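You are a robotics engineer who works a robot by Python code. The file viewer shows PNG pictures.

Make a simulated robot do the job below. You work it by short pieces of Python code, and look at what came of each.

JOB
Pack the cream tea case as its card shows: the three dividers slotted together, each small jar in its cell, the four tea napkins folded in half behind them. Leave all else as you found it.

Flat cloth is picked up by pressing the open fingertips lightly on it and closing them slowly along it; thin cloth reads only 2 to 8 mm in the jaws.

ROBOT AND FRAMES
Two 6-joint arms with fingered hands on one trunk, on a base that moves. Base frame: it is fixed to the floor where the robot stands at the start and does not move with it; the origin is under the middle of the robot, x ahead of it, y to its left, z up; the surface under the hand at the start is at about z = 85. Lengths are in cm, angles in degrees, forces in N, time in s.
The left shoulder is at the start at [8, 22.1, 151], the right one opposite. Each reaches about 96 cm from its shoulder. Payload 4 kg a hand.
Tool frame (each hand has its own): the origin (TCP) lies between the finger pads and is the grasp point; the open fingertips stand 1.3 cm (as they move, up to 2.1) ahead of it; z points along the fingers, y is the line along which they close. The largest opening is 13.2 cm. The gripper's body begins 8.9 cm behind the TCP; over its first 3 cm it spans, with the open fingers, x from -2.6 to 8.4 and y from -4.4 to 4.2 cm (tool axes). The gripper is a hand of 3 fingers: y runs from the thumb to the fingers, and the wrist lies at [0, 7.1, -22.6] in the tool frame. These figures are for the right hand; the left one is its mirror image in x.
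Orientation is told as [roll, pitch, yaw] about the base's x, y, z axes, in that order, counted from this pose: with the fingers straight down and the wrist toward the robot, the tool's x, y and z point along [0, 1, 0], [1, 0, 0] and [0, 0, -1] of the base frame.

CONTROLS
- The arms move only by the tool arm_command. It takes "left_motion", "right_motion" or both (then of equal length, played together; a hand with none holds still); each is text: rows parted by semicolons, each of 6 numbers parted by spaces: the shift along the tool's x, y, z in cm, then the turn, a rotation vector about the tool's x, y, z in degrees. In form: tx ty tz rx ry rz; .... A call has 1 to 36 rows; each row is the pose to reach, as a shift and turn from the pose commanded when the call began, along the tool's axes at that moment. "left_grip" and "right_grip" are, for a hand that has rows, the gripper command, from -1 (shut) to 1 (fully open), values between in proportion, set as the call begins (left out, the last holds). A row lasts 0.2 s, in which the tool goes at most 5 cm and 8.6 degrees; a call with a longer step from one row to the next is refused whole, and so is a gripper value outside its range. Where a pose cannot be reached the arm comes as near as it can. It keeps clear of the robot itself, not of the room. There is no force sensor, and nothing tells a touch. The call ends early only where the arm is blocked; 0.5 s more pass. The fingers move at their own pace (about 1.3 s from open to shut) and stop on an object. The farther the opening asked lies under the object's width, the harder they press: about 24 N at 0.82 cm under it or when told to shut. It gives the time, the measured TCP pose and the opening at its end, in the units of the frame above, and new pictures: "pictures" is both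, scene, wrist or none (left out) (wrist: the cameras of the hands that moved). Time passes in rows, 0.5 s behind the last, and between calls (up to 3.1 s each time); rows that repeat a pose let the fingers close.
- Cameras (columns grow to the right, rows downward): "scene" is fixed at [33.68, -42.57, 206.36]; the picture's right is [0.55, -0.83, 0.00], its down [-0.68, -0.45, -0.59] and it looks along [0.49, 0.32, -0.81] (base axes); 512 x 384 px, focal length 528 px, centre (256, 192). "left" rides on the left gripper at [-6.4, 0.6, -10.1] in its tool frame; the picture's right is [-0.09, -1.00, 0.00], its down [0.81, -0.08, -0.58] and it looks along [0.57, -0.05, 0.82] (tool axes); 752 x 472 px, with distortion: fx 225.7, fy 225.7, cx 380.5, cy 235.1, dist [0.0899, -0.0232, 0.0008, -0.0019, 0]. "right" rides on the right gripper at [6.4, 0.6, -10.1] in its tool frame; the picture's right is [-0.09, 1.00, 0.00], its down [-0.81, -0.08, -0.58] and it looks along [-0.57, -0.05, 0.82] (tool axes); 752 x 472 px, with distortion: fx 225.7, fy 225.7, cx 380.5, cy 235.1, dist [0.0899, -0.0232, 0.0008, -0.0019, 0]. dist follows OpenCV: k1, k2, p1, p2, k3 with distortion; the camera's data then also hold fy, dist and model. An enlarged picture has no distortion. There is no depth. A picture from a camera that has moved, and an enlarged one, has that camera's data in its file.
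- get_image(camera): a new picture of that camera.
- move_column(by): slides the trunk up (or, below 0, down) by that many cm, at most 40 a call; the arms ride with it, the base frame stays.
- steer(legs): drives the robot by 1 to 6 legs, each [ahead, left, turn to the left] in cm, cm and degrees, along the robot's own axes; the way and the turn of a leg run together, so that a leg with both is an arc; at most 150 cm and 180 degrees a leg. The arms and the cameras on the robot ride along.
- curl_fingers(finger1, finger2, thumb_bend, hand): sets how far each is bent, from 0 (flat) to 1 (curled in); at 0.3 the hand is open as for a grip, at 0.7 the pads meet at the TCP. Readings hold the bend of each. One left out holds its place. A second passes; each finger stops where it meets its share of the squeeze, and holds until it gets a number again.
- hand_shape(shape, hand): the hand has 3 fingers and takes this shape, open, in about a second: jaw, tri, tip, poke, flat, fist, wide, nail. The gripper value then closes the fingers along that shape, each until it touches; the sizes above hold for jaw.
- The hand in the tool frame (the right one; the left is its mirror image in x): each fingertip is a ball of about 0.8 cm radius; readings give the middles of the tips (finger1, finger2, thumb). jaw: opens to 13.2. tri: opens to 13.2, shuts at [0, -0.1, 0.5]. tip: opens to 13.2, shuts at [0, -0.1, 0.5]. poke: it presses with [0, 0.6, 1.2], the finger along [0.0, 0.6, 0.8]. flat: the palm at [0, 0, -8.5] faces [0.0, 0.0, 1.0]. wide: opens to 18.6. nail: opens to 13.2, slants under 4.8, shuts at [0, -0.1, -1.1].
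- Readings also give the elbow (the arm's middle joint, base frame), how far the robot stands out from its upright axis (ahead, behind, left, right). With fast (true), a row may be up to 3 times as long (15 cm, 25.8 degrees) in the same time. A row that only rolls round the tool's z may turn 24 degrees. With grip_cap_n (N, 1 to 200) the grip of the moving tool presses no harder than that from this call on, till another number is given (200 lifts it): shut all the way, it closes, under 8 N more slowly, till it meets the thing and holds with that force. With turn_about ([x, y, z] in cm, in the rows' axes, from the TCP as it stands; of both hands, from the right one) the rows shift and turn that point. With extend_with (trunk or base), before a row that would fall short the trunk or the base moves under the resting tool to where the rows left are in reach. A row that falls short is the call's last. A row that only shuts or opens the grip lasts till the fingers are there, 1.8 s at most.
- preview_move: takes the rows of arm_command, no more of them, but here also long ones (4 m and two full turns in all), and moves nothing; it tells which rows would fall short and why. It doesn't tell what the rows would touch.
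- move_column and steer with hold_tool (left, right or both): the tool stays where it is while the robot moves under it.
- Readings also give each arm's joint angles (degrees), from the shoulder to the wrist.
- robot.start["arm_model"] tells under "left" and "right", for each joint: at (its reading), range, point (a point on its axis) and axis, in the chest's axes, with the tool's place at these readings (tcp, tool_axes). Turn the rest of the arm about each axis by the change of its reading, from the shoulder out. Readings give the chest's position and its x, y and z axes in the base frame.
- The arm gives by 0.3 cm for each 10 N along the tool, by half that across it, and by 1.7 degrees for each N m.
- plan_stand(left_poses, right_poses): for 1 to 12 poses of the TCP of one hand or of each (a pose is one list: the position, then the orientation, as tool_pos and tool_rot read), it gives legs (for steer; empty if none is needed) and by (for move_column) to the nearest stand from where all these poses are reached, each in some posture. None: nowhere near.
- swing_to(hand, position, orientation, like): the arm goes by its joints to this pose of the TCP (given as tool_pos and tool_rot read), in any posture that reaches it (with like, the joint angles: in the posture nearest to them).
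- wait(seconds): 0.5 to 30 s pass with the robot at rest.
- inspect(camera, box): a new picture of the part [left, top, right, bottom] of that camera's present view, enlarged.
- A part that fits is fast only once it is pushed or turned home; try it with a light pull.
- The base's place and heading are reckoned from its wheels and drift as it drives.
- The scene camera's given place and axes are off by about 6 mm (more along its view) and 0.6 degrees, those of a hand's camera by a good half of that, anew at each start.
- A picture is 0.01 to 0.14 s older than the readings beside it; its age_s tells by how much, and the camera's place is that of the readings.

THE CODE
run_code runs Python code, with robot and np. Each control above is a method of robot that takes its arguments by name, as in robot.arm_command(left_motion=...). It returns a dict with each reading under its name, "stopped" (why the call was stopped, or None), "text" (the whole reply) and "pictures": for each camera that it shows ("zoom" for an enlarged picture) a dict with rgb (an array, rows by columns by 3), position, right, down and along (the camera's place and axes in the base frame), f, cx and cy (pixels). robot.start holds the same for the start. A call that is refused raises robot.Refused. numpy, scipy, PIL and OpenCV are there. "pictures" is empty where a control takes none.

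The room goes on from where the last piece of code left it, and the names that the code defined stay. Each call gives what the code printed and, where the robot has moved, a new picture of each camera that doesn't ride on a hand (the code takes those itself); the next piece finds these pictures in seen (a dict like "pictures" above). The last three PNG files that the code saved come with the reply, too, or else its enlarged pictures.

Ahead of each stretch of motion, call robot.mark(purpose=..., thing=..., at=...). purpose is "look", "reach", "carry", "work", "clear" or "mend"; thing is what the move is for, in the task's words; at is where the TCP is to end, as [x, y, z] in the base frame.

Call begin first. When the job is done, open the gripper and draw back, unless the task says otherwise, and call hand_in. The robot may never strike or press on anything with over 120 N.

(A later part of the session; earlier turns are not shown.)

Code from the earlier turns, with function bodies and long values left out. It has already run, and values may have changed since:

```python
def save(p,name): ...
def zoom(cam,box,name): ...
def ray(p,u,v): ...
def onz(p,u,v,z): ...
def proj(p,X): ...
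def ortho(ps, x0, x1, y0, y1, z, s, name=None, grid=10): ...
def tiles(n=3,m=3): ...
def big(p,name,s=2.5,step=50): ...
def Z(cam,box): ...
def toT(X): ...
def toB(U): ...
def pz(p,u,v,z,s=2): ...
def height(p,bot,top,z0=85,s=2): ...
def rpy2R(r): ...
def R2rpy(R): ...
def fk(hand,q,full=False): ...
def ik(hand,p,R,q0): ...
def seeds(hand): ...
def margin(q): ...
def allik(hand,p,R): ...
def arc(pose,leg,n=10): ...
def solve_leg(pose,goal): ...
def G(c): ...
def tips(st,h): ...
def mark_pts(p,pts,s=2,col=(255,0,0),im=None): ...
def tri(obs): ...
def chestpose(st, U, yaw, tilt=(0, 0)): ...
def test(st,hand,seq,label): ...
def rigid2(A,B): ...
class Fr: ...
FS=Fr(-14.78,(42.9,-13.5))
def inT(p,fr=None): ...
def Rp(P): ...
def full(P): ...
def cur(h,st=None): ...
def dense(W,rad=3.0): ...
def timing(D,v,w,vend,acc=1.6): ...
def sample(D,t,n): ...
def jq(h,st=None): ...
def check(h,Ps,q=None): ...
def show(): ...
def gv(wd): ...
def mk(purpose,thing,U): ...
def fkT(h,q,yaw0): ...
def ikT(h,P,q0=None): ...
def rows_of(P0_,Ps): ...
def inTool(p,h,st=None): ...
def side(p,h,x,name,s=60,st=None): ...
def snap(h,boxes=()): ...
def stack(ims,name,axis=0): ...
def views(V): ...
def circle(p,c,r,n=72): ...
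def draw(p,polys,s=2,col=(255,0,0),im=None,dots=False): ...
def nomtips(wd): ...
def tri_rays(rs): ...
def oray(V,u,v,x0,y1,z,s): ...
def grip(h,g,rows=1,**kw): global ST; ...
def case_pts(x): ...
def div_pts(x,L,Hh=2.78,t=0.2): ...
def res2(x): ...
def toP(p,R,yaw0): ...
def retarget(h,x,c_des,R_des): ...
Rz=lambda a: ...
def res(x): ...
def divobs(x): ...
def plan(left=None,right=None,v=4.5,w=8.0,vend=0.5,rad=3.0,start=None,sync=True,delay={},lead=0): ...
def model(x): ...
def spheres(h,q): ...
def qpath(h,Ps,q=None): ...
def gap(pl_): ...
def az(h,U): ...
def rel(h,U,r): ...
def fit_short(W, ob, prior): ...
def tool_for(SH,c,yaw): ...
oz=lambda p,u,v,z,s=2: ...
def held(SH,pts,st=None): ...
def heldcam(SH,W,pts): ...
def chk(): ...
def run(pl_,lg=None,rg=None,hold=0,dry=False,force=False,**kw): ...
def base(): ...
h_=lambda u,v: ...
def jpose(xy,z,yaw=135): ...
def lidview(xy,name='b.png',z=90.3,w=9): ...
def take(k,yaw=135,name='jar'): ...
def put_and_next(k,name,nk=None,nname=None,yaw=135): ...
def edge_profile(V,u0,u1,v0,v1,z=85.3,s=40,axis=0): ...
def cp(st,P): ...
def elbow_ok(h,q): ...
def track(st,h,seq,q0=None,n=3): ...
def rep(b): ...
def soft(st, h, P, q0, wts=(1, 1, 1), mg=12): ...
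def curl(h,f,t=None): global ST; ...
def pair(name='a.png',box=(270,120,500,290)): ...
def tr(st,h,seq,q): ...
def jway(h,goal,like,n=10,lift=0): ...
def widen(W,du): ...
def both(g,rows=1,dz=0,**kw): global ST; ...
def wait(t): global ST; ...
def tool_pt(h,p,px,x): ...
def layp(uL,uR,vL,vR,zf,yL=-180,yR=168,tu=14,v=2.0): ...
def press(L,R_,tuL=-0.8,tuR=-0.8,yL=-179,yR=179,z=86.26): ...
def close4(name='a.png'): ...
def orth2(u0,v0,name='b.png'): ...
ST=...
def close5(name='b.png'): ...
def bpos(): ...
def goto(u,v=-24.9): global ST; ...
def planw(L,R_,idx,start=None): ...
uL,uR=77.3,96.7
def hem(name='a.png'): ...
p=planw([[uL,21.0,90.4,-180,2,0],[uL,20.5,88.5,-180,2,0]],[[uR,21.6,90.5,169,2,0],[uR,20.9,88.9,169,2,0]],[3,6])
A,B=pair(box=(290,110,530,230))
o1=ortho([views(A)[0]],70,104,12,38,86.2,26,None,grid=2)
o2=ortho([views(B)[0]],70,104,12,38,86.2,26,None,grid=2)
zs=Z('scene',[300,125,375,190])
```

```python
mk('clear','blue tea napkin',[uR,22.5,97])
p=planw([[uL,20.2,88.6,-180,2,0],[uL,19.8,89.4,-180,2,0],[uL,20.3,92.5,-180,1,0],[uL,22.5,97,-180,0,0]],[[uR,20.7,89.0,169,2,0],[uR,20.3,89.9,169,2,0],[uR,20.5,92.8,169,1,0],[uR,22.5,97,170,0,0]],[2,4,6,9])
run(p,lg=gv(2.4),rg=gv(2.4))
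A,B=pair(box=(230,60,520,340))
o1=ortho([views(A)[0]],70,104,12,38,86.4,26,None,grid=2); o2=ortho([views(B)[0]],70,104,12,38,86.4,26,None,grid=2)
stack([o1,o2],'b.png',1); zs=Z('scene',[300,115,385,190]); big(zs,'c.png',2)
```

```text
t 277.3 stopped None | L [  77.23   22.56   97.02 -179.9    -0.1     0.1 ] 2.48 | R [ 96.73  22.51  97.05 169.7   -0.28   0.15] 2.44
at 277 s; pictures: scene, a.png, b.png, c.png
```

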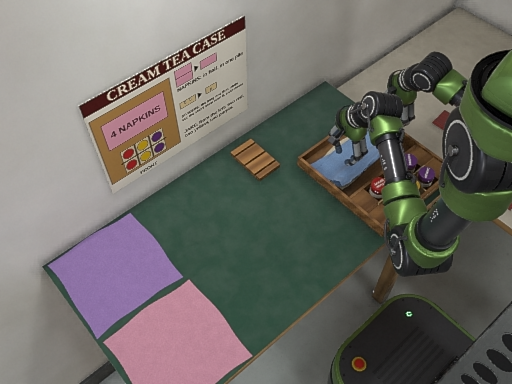

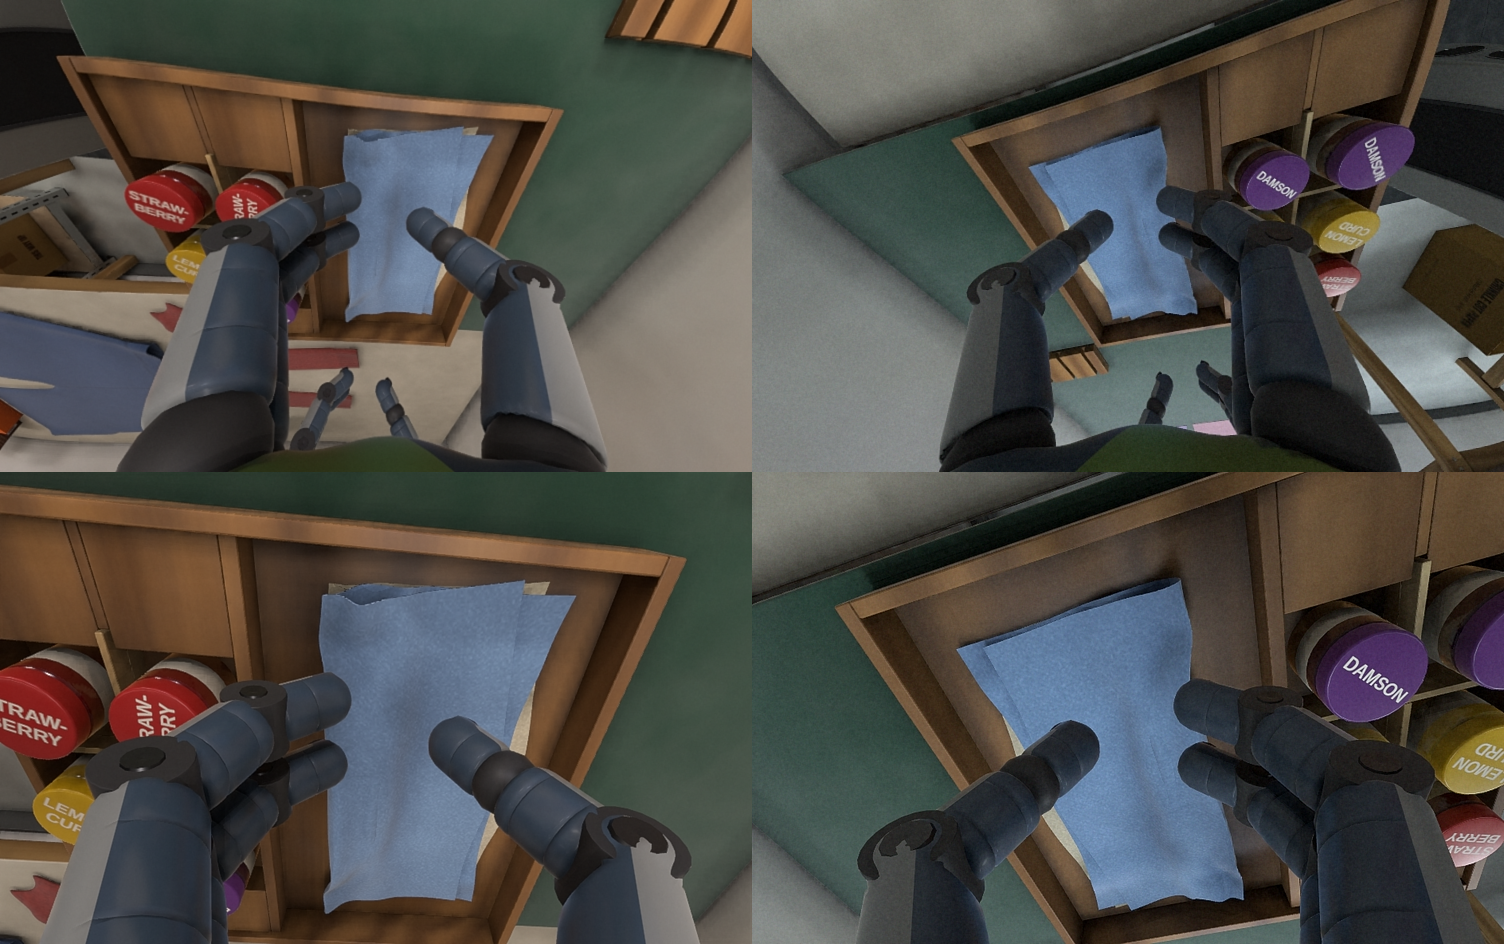

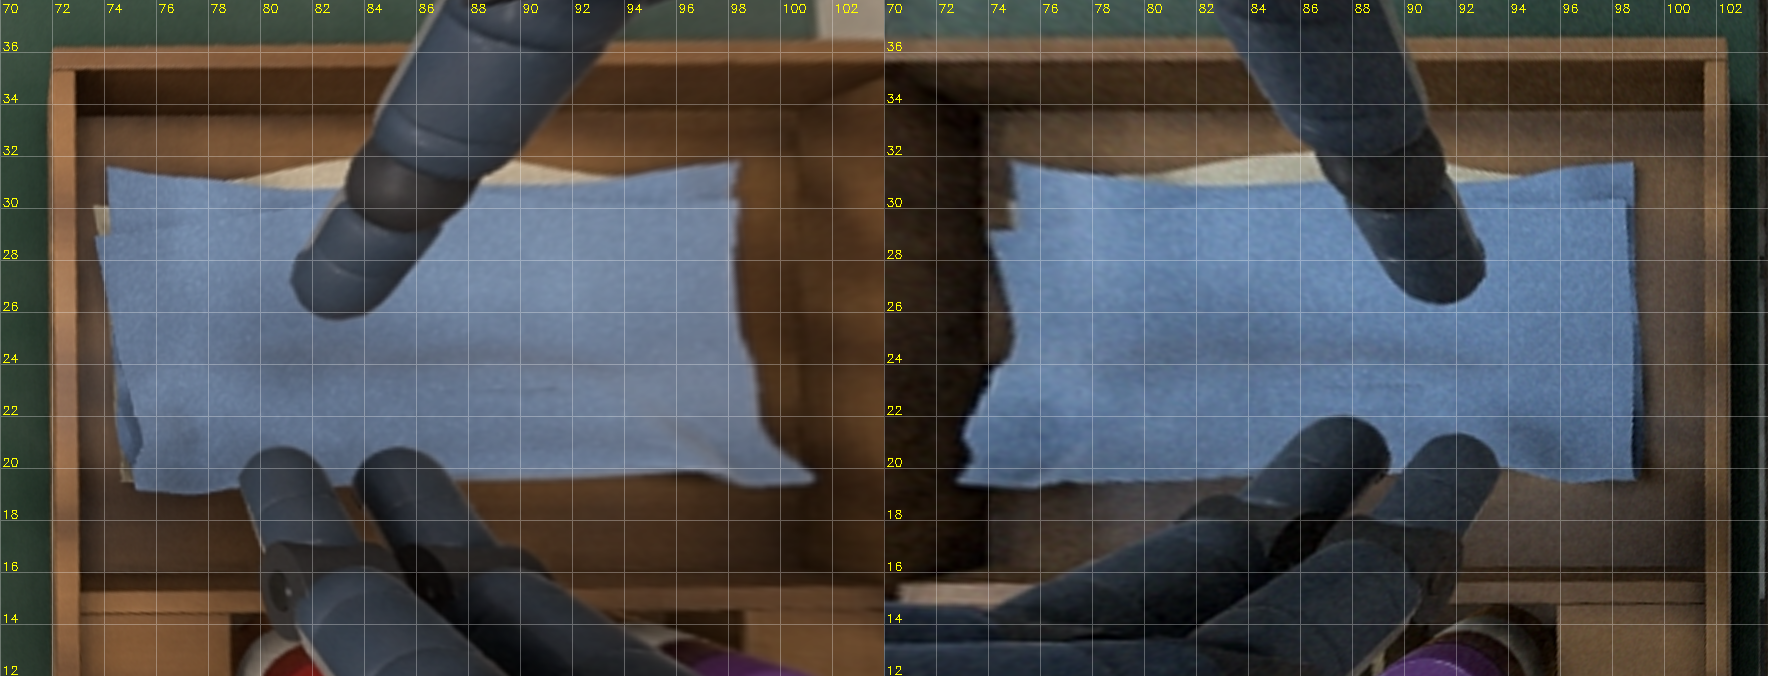

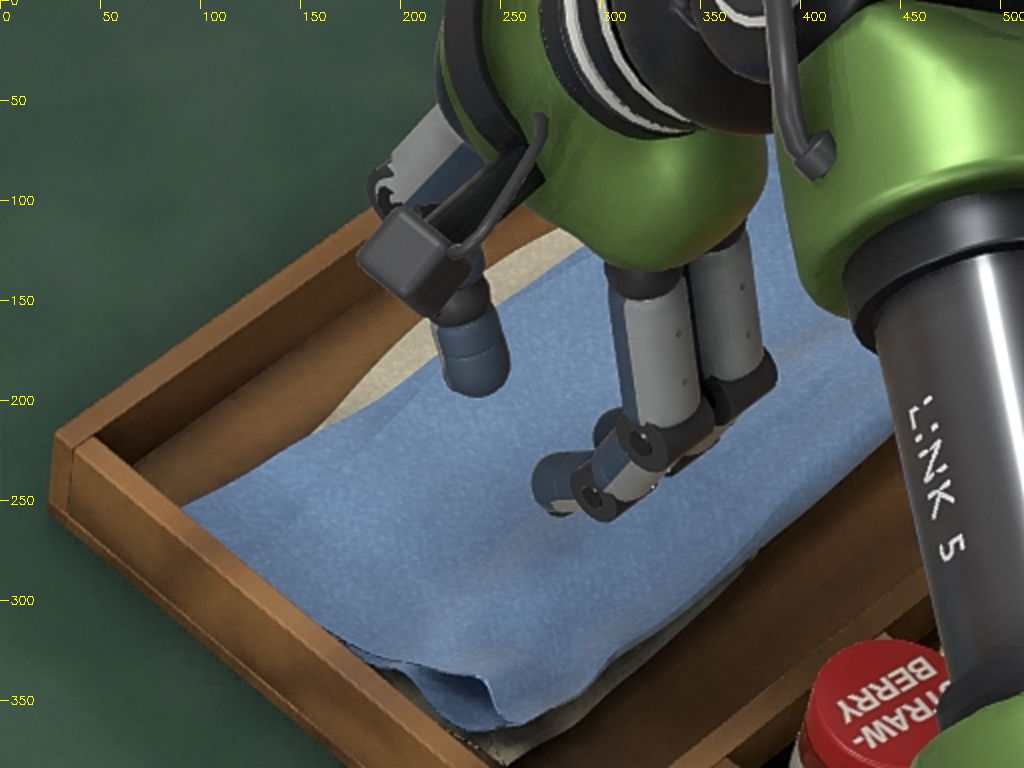

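```python
sc=inT(G('scene'),FS); r=inT(G('right')); z=inT(Z('right',[560,200,752,440]))
o1=ortho([sc],-150,100,-150,100,0,3.2,None,grid=25); o2=ortho([r],-150,100,-150,100,0,3.2,None,grid=25)
stack([o1,o2],'a.png',1); big(z,'b.png',1.5)
```

```text
at 277 s; pictures: a.png, b.png
```

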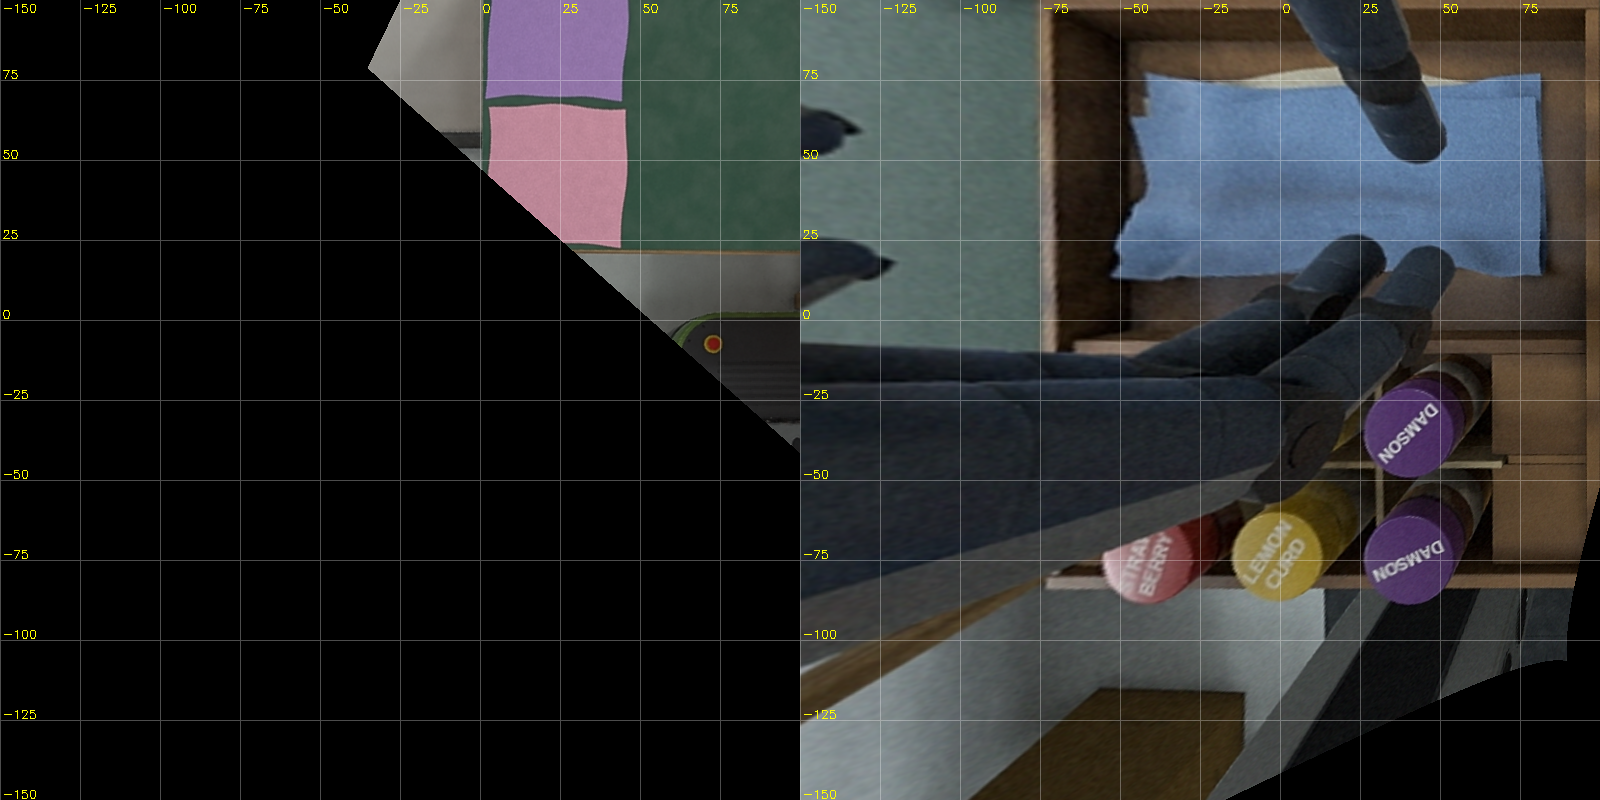

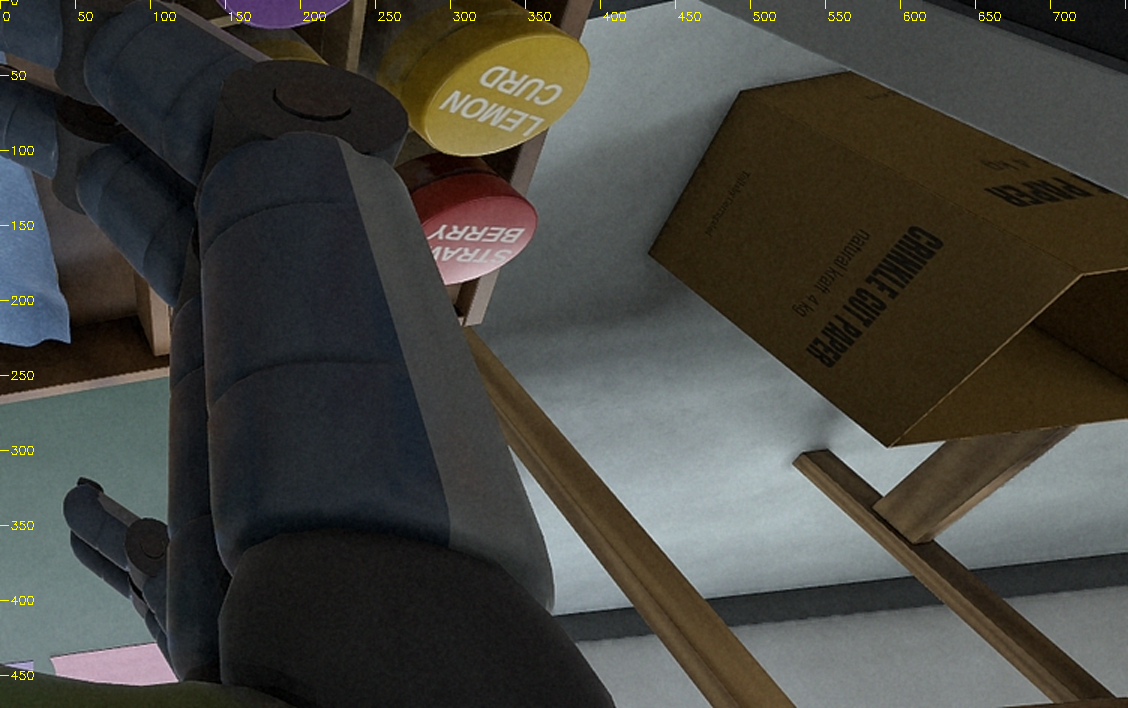

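```python
for nm,px in dict(box1=(650,252),box2=(740,91),leg=(808,460),beamlow=(470,335),beamhigh=(750,705),skirt=(700,605)).items():
    o,d=ray(z,px[0]/1.5,px[1]/1.5); print(nm,np.round(d,3),onz(z,px[0]/1.5,px[1]/1.5,0))
print(o)
big(r,'a.png',2)
```

```text
box1 [-0.68 -0.58 -0.45] [ -56.74 -115.61    0.  ]
box2 [-0.55 -0.66 -0.51] [ -11.65 -116.57    0.  ]
leg [-0.76 -0.59 -0.29] [-172.6  -193.39    0.  ]
beamlow [-0.77 -0.44 -0.46] [-78.28 -82.76   0.  ]
beamhigh [-0.86 -0.47 -0.17] [-439.91 -278.17    0.  ]
skirt [-0.84 -0.48 -0.23] [-289.25 -204.96    0.  ]
[103.03  20.86 107.18]
at 277 s; pictures: a.png
```

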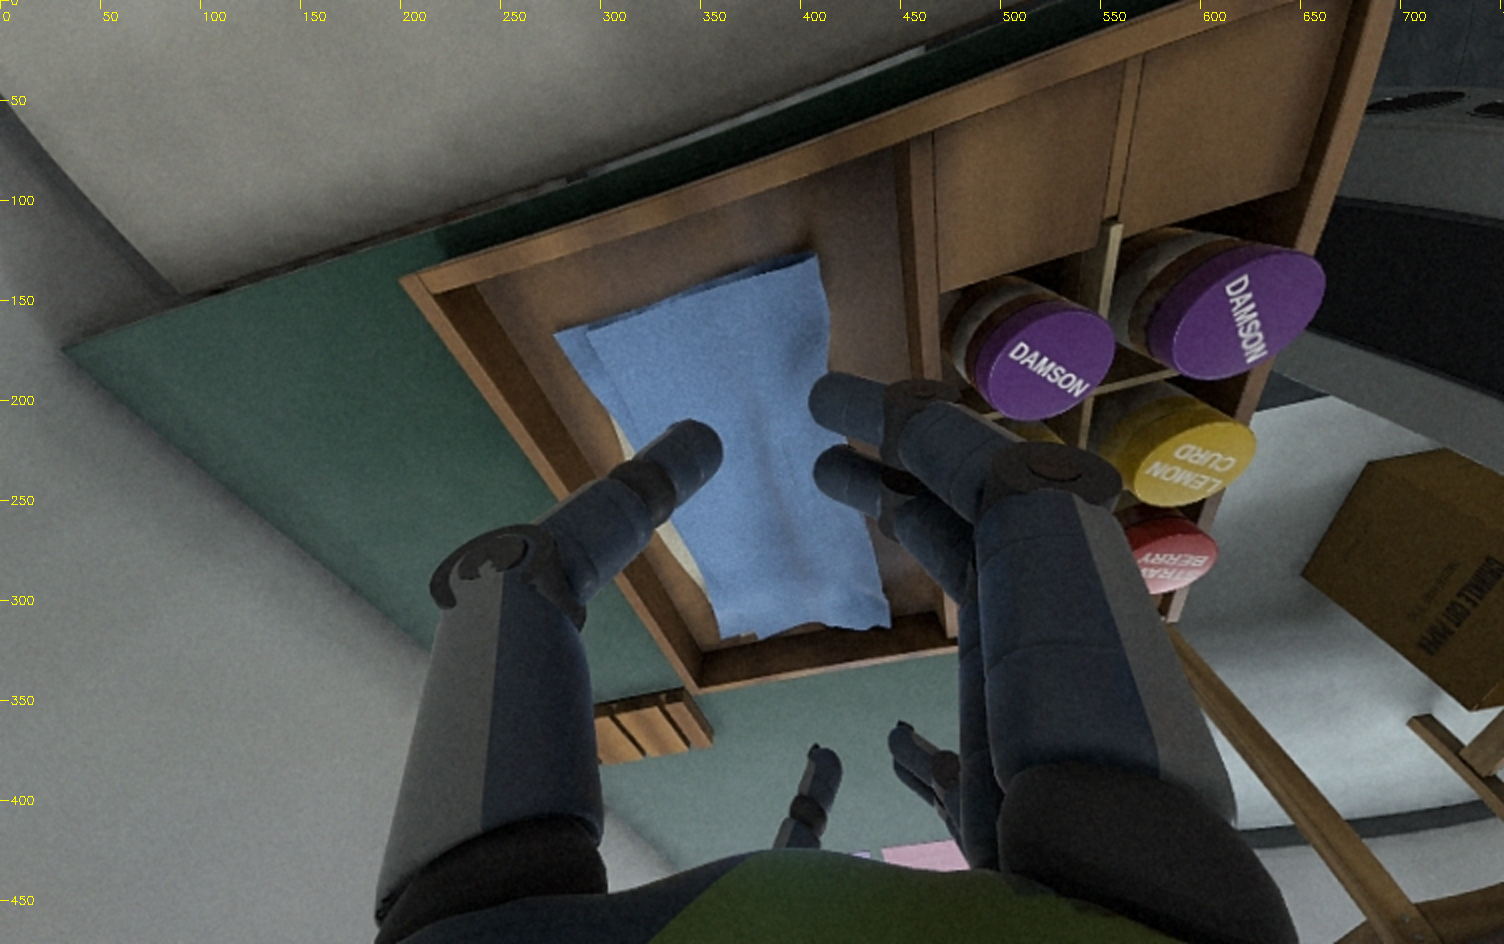

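```python
def moved(p,P0,P1):
    R=Rp(full(P1))@Rp(full(P0)).T; q=dict(p); q['position']=np.array(P1[:3])+R@(np.array(p['position'])-np.array(P0[:3]))
    for k in ('right','down','along'): q[k]=R@np.array(p[k])
    return q
P0=cur('right')
def bearing(p,px):
    o,d=ray(p,*px); return o[:2],d[:2]/np.linalg.norm(d[:2]),d[2]
obs=[bearing(r,(655,400)),bearing(r,(600,335))]
q=moved(r,P0,[62.44,39.25,102.68,168.7,0.3,0]); obs+=[bearing(q,(680,312)),bearing(q,(745,385))]
q2=moved(r,P0,[51.05,40.31,89.97,178.9,-0.6,0.1]); obs+=[bearing(q2,(700,400)),bearing(q2,(745,455))]
for o in obs: print(o)
Am=np.zeros((2,2)); bm=np.zeros(2)
for o,d,_ in obs[:4]:
    M=np.eye(2)-np.outer(d,d); Am+=M; bm+=M@o
print(np.linalg.solve(Am,bm))
```

```text
(array([103.03,  20.86]), array([-0.87, -0.49]), np.float64(-0.25674867159151993))
(array([103.03,  20.86]), array([-0.87, -0.49]), np.float64(-0.4044684171401968))
(array([68.68, 37.38]), array([-0.78, -0.63]), np.float64(-0.3975509737586749))
(array([68.68, 37.38]), array([-0.79, -0.61]), np.float64(-0.2443849873537757))
(array([57.53, 39.74]), array([-0.73, -0.68]), np.float64(-0.23368477061236526))
(array([57.53, 39.74]), array([-0.73, -0.68]), np.float64(-0.1268974883259159))
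[-84.85 -84.66]
at 277 s; pictures: none, as the robot has not moved
```

```python
mk('reach','purple tea napkin',[23.4,39.5,90])
goto(15.3)
p=plan(left=[[4.2,37.7,94,-179,-1.5,0],[3.4,39.9,90,-179,-1.5,0]],right=[[24.1,37.3,94,178,-1.5,0],[23.4,39.5,90,179,-1.5,0]],v=4,rad=4)
print(gap(p))
run(p,lg=gv(5.4),rg=gv(5.4))
A,B=pair(); orth2(-5,24); print(ST['left_fingertips'],ST['right_fingertips'])
```

```text
base [ 13.02 -25.21   0.  ] 91.1 chest z 152.67
t 281.0 stopped None | L [  13.89   22.36   97.02 -180.     -0.      0.1 ] 2.48 | R [ 33.29  22.26  97.04 169.5   -0.28   0.15] 2.44
[7.2 7.4 7.7 7.9 8.2 8.4 8.6 8.7 8.8]
t 284.2 stopped None | L [   3.44   39.93   89.91 -179.1    -1.6    -0.23] 5.36 | R [ 23.41  39.56  90.01 178.9   -1.4    0.03] 5.31
[[-1.16, 3.51, 0.51], [1.19, 3.54, 0.53], [0.01, -3.66, 0.41]] [[1.21, 3.51, 0.56], [-1.28, 3.54, 0.49], [-0.03, -3.6, 0.4]]
at 284 s; pictures: scene, a.png, b.png
```

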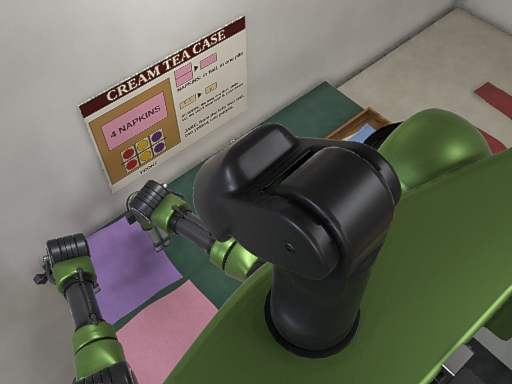

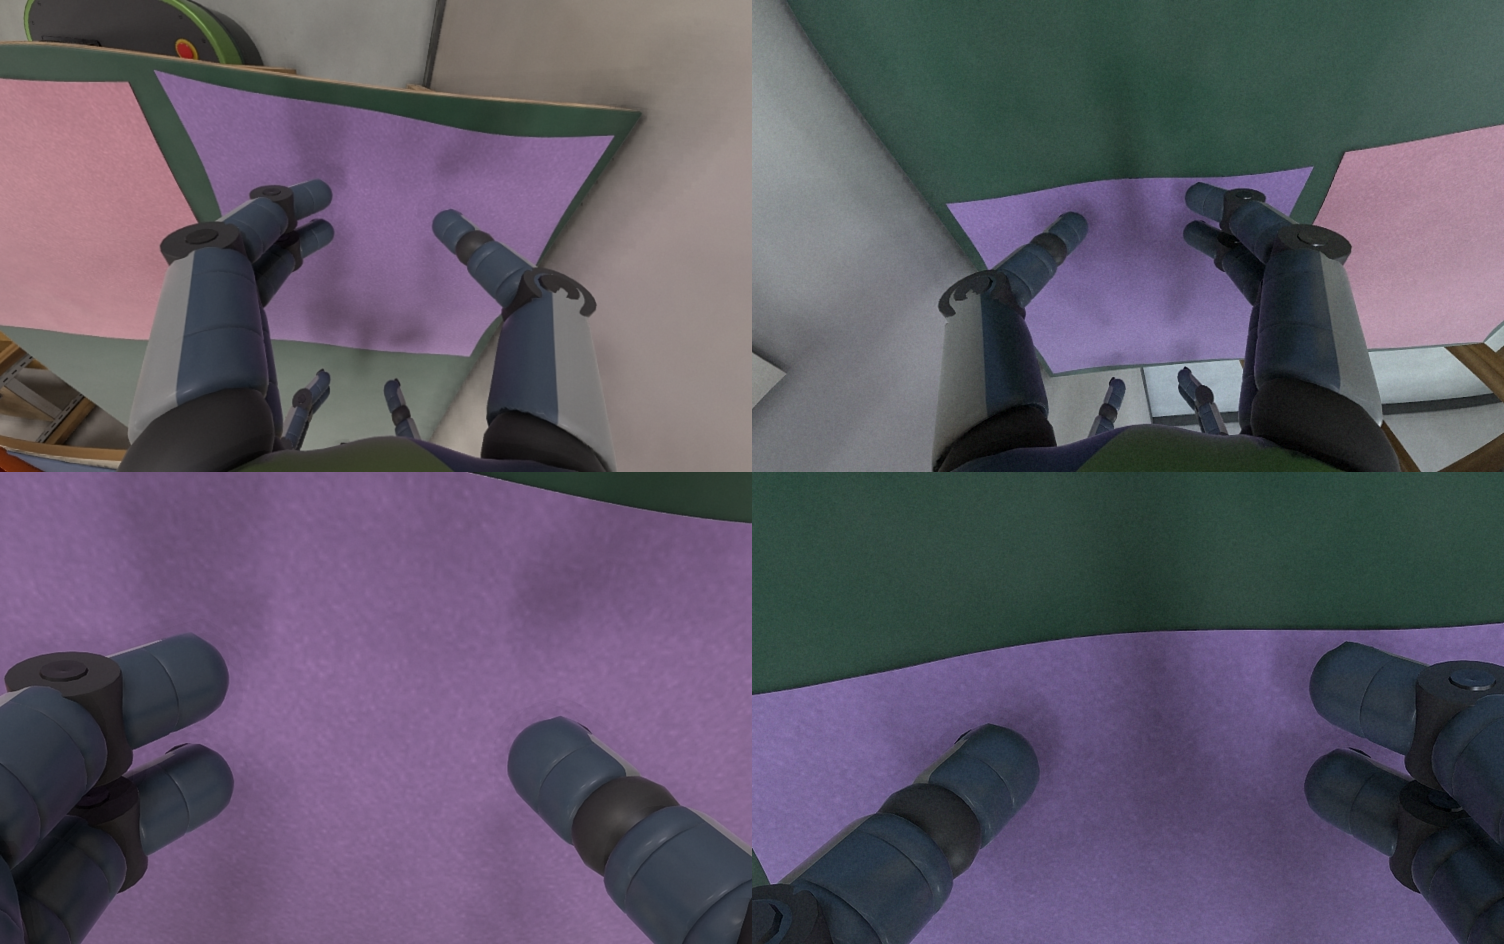

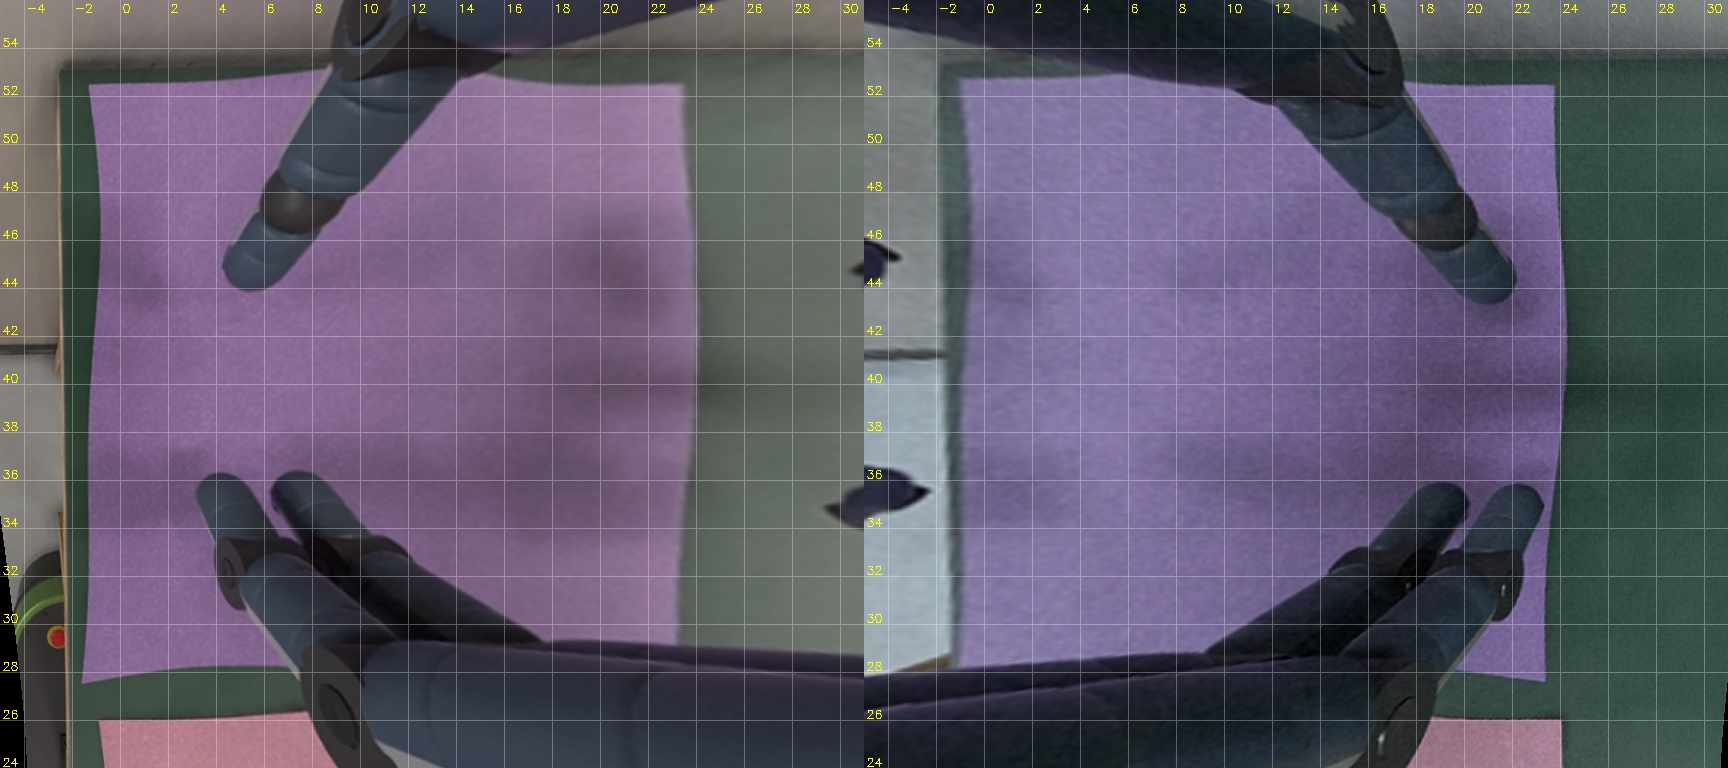

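```python
mk('reach','purple tea napkin',[21.5,39.0,86.3])
press((1.6,39.0),(21.5,39.0),-1.5,-1.3,yL=-178,yR=179,z=86.3)
both(gv(2.4),rows=3,grip_cap_n=24)
close4(); orth2(-5,24)
```

```text
t 285.6 stopped None | L [   1.54   39.04   86.52 -177.9    -1.2    -0.04] 5.36 | R [ 21.55  39.05  86.52 179.1   -0.9   -0.19] 5.29
[[-1.16, 3.51, 0.51], [1.19, 3.54, 0.53], [0.01, -3.66, 0.41]] [[1.21, 3.51, 0.56], [-1.28, 3.54, 0.49], [0.0, -3.49, 0.46]]
t 287.5 stopped None | L [   1.6    39.01   86.45 -178.     -1.5    -0.05] 2.19 | R [ 21.51  38.96  86.36 179.3   -1.2   -0.09] 1.2
[[-1.18, 1.8, 0.51], [1.17, 1.67, 0.42], [-0.02, -1.79, 0.36]] [[1.18, 1.05, 0.4], [-1.22, 1.13, 0.39], [0.03, -1.08, 0.13]]
at 289 s; pictures: scene, a.png, b.png
```

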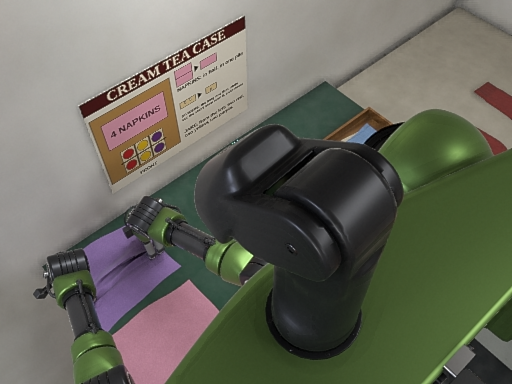

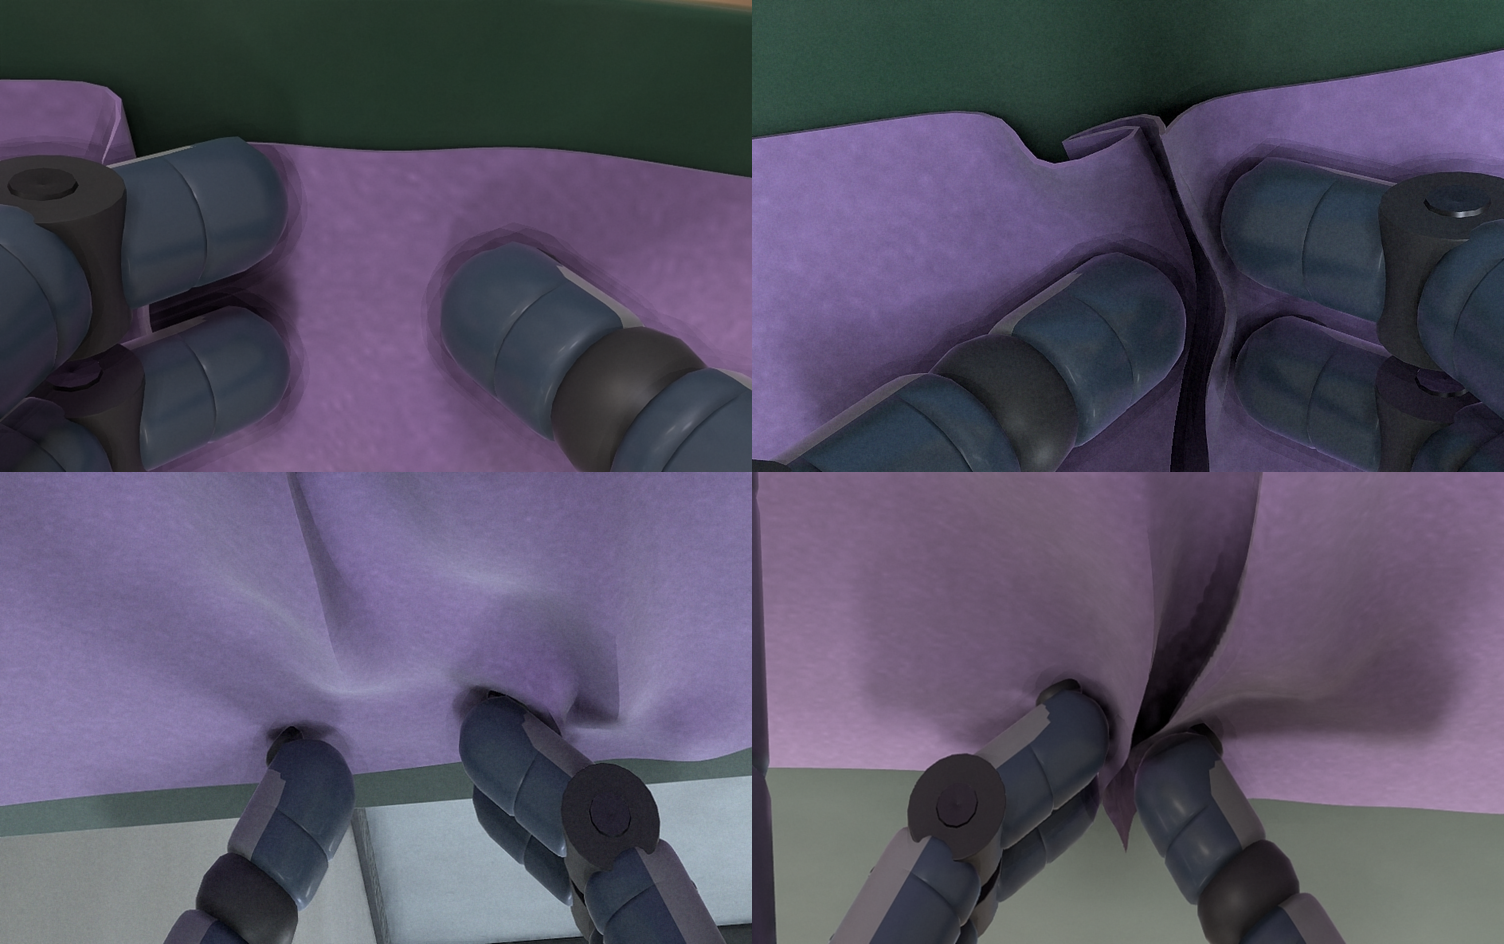

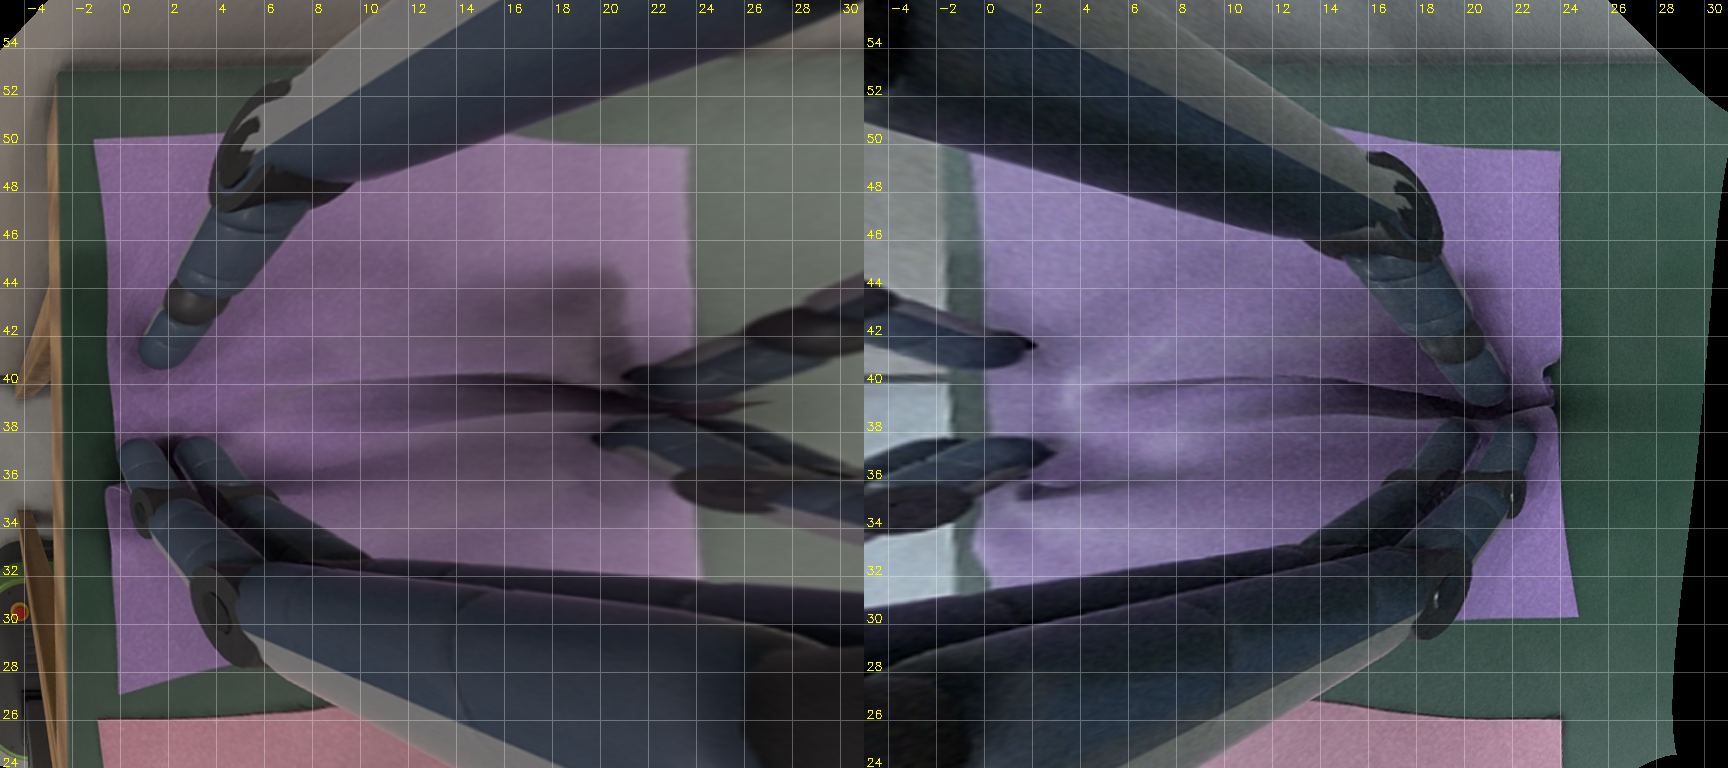

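```python
z1=Z('right',[345,160,410,205]); z2=Z('right',[345,195,410,290]); z3=Z('left',[340,355,390,400]); z4=Z('left',[320,250,420,390])
stack([np.hstack([z1['rgb'],z2['rgb']]),np.hstack([z3['rgb'],z4['rgb']])],'a.png',0)
zs=Z('scene',[95,230,185,300]); big(zs,'b.png',2)
```

```text
at 289 s; pictures: a.png, b.png
```

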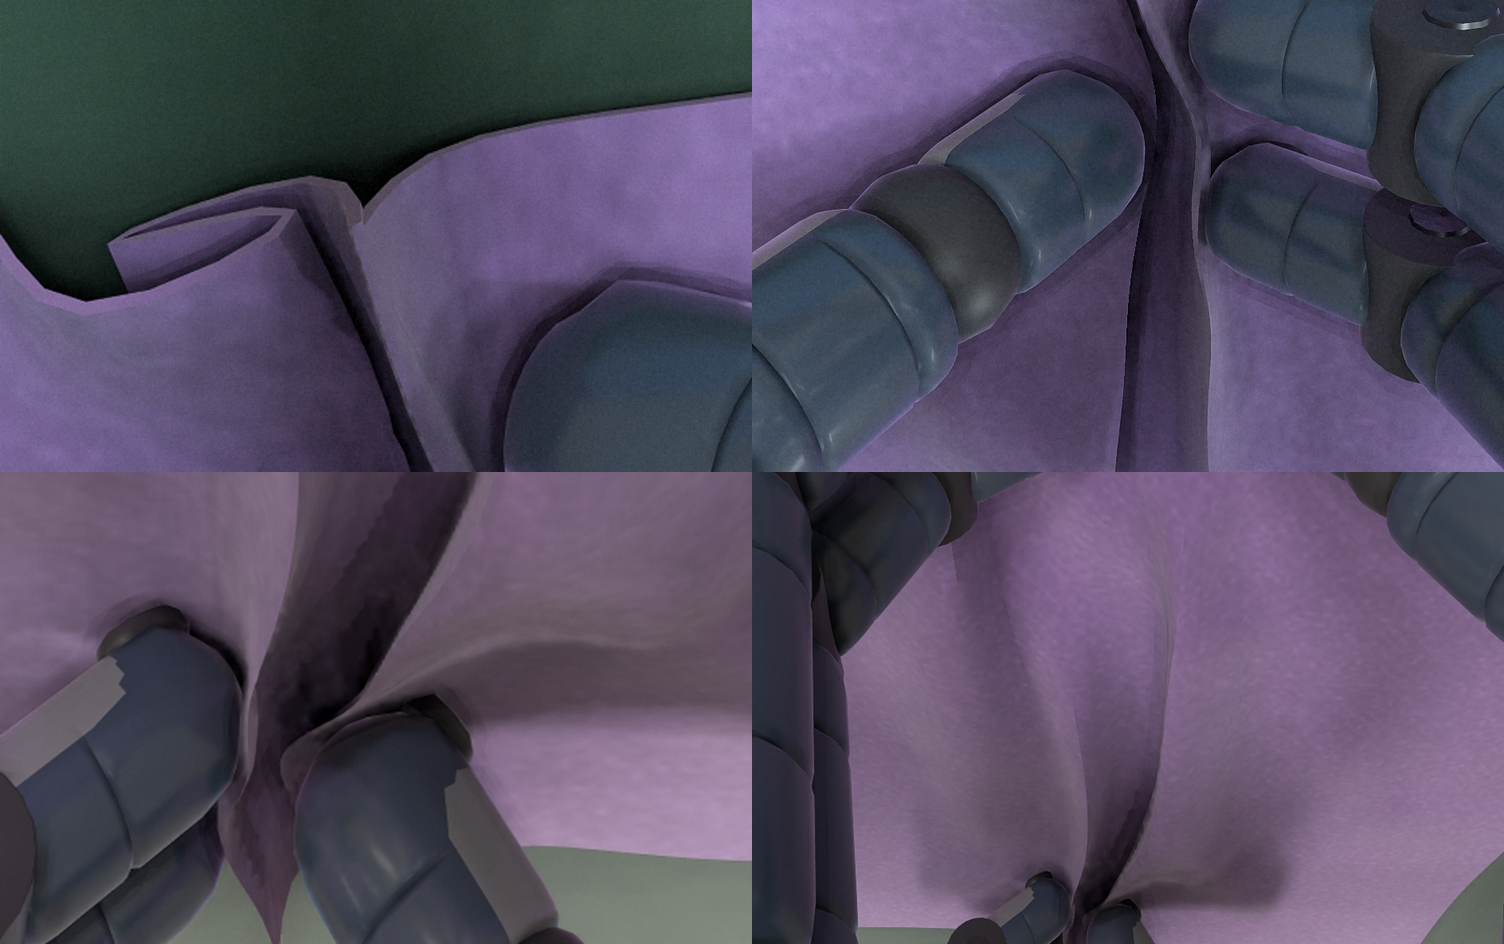

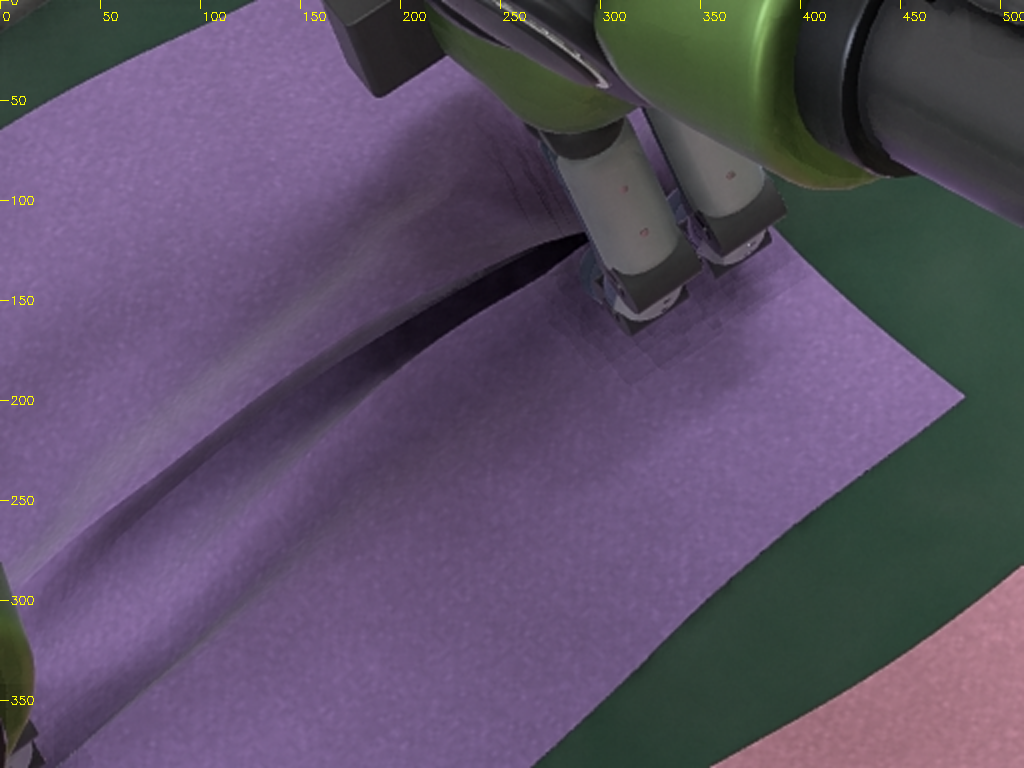

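```python
mk('work','purple tea napkin',[21.3,39.0,91])
ST=robot.arm_command(right_motion='0 0 0 0 0 0;0 0 0 0 0 0;0 0 0 0 0 0;0 0 0 0 0 0',right_grip=-1.0,left_motion='0 0 -0.6 0 0 0;0 0 -1.3 0 0 0;0 0 -1.8 0 0 0;0 0 -2.0 0 0 0',grip_cap_n=24); show(); print(ST['right_fingertips'])
z1=Z('right',[345,160,410,205]); z3=Z('left',[340,360,390,405]); stack([z1,z3],'c.png',1)
run(plan(right=[[21.4,39.0,90.7,179,0,0]],left=[[1.9,39.0,88.4,-178,-0.7,0]],v=1.2,vend=0.4),lg=gv(4.7)); print(ST['right_fingertips'])
A,B=pair(); orth2(-5,24)
```

```text
t 289.9 stopped None | L [   1.54   39.05   88.26 -178.     -1.5    -0.05] 2.37 | R [ 21.5   39.01  86.27 179.3   -1.3   -0.08] 0.69
[[1.23, 0.49, 0.17], [-1.18, 0.61, 0.26], [0.04, -0.5, 0.02]]
t 291.5 stopped None | L [   1.91   39.01   88.51 -178.     -0.71    0.28] 4.6 | R [ 21.4   38.99  90.75 178.8    0.1   -0.1 ] 0.67
[[1.23, 0.49, 0.17], [-1.19, 0.42, 0.31], [0.04, -0.5, 0.02]]
at 292 s; pictures: scene, c.png, a.png, b.png
```

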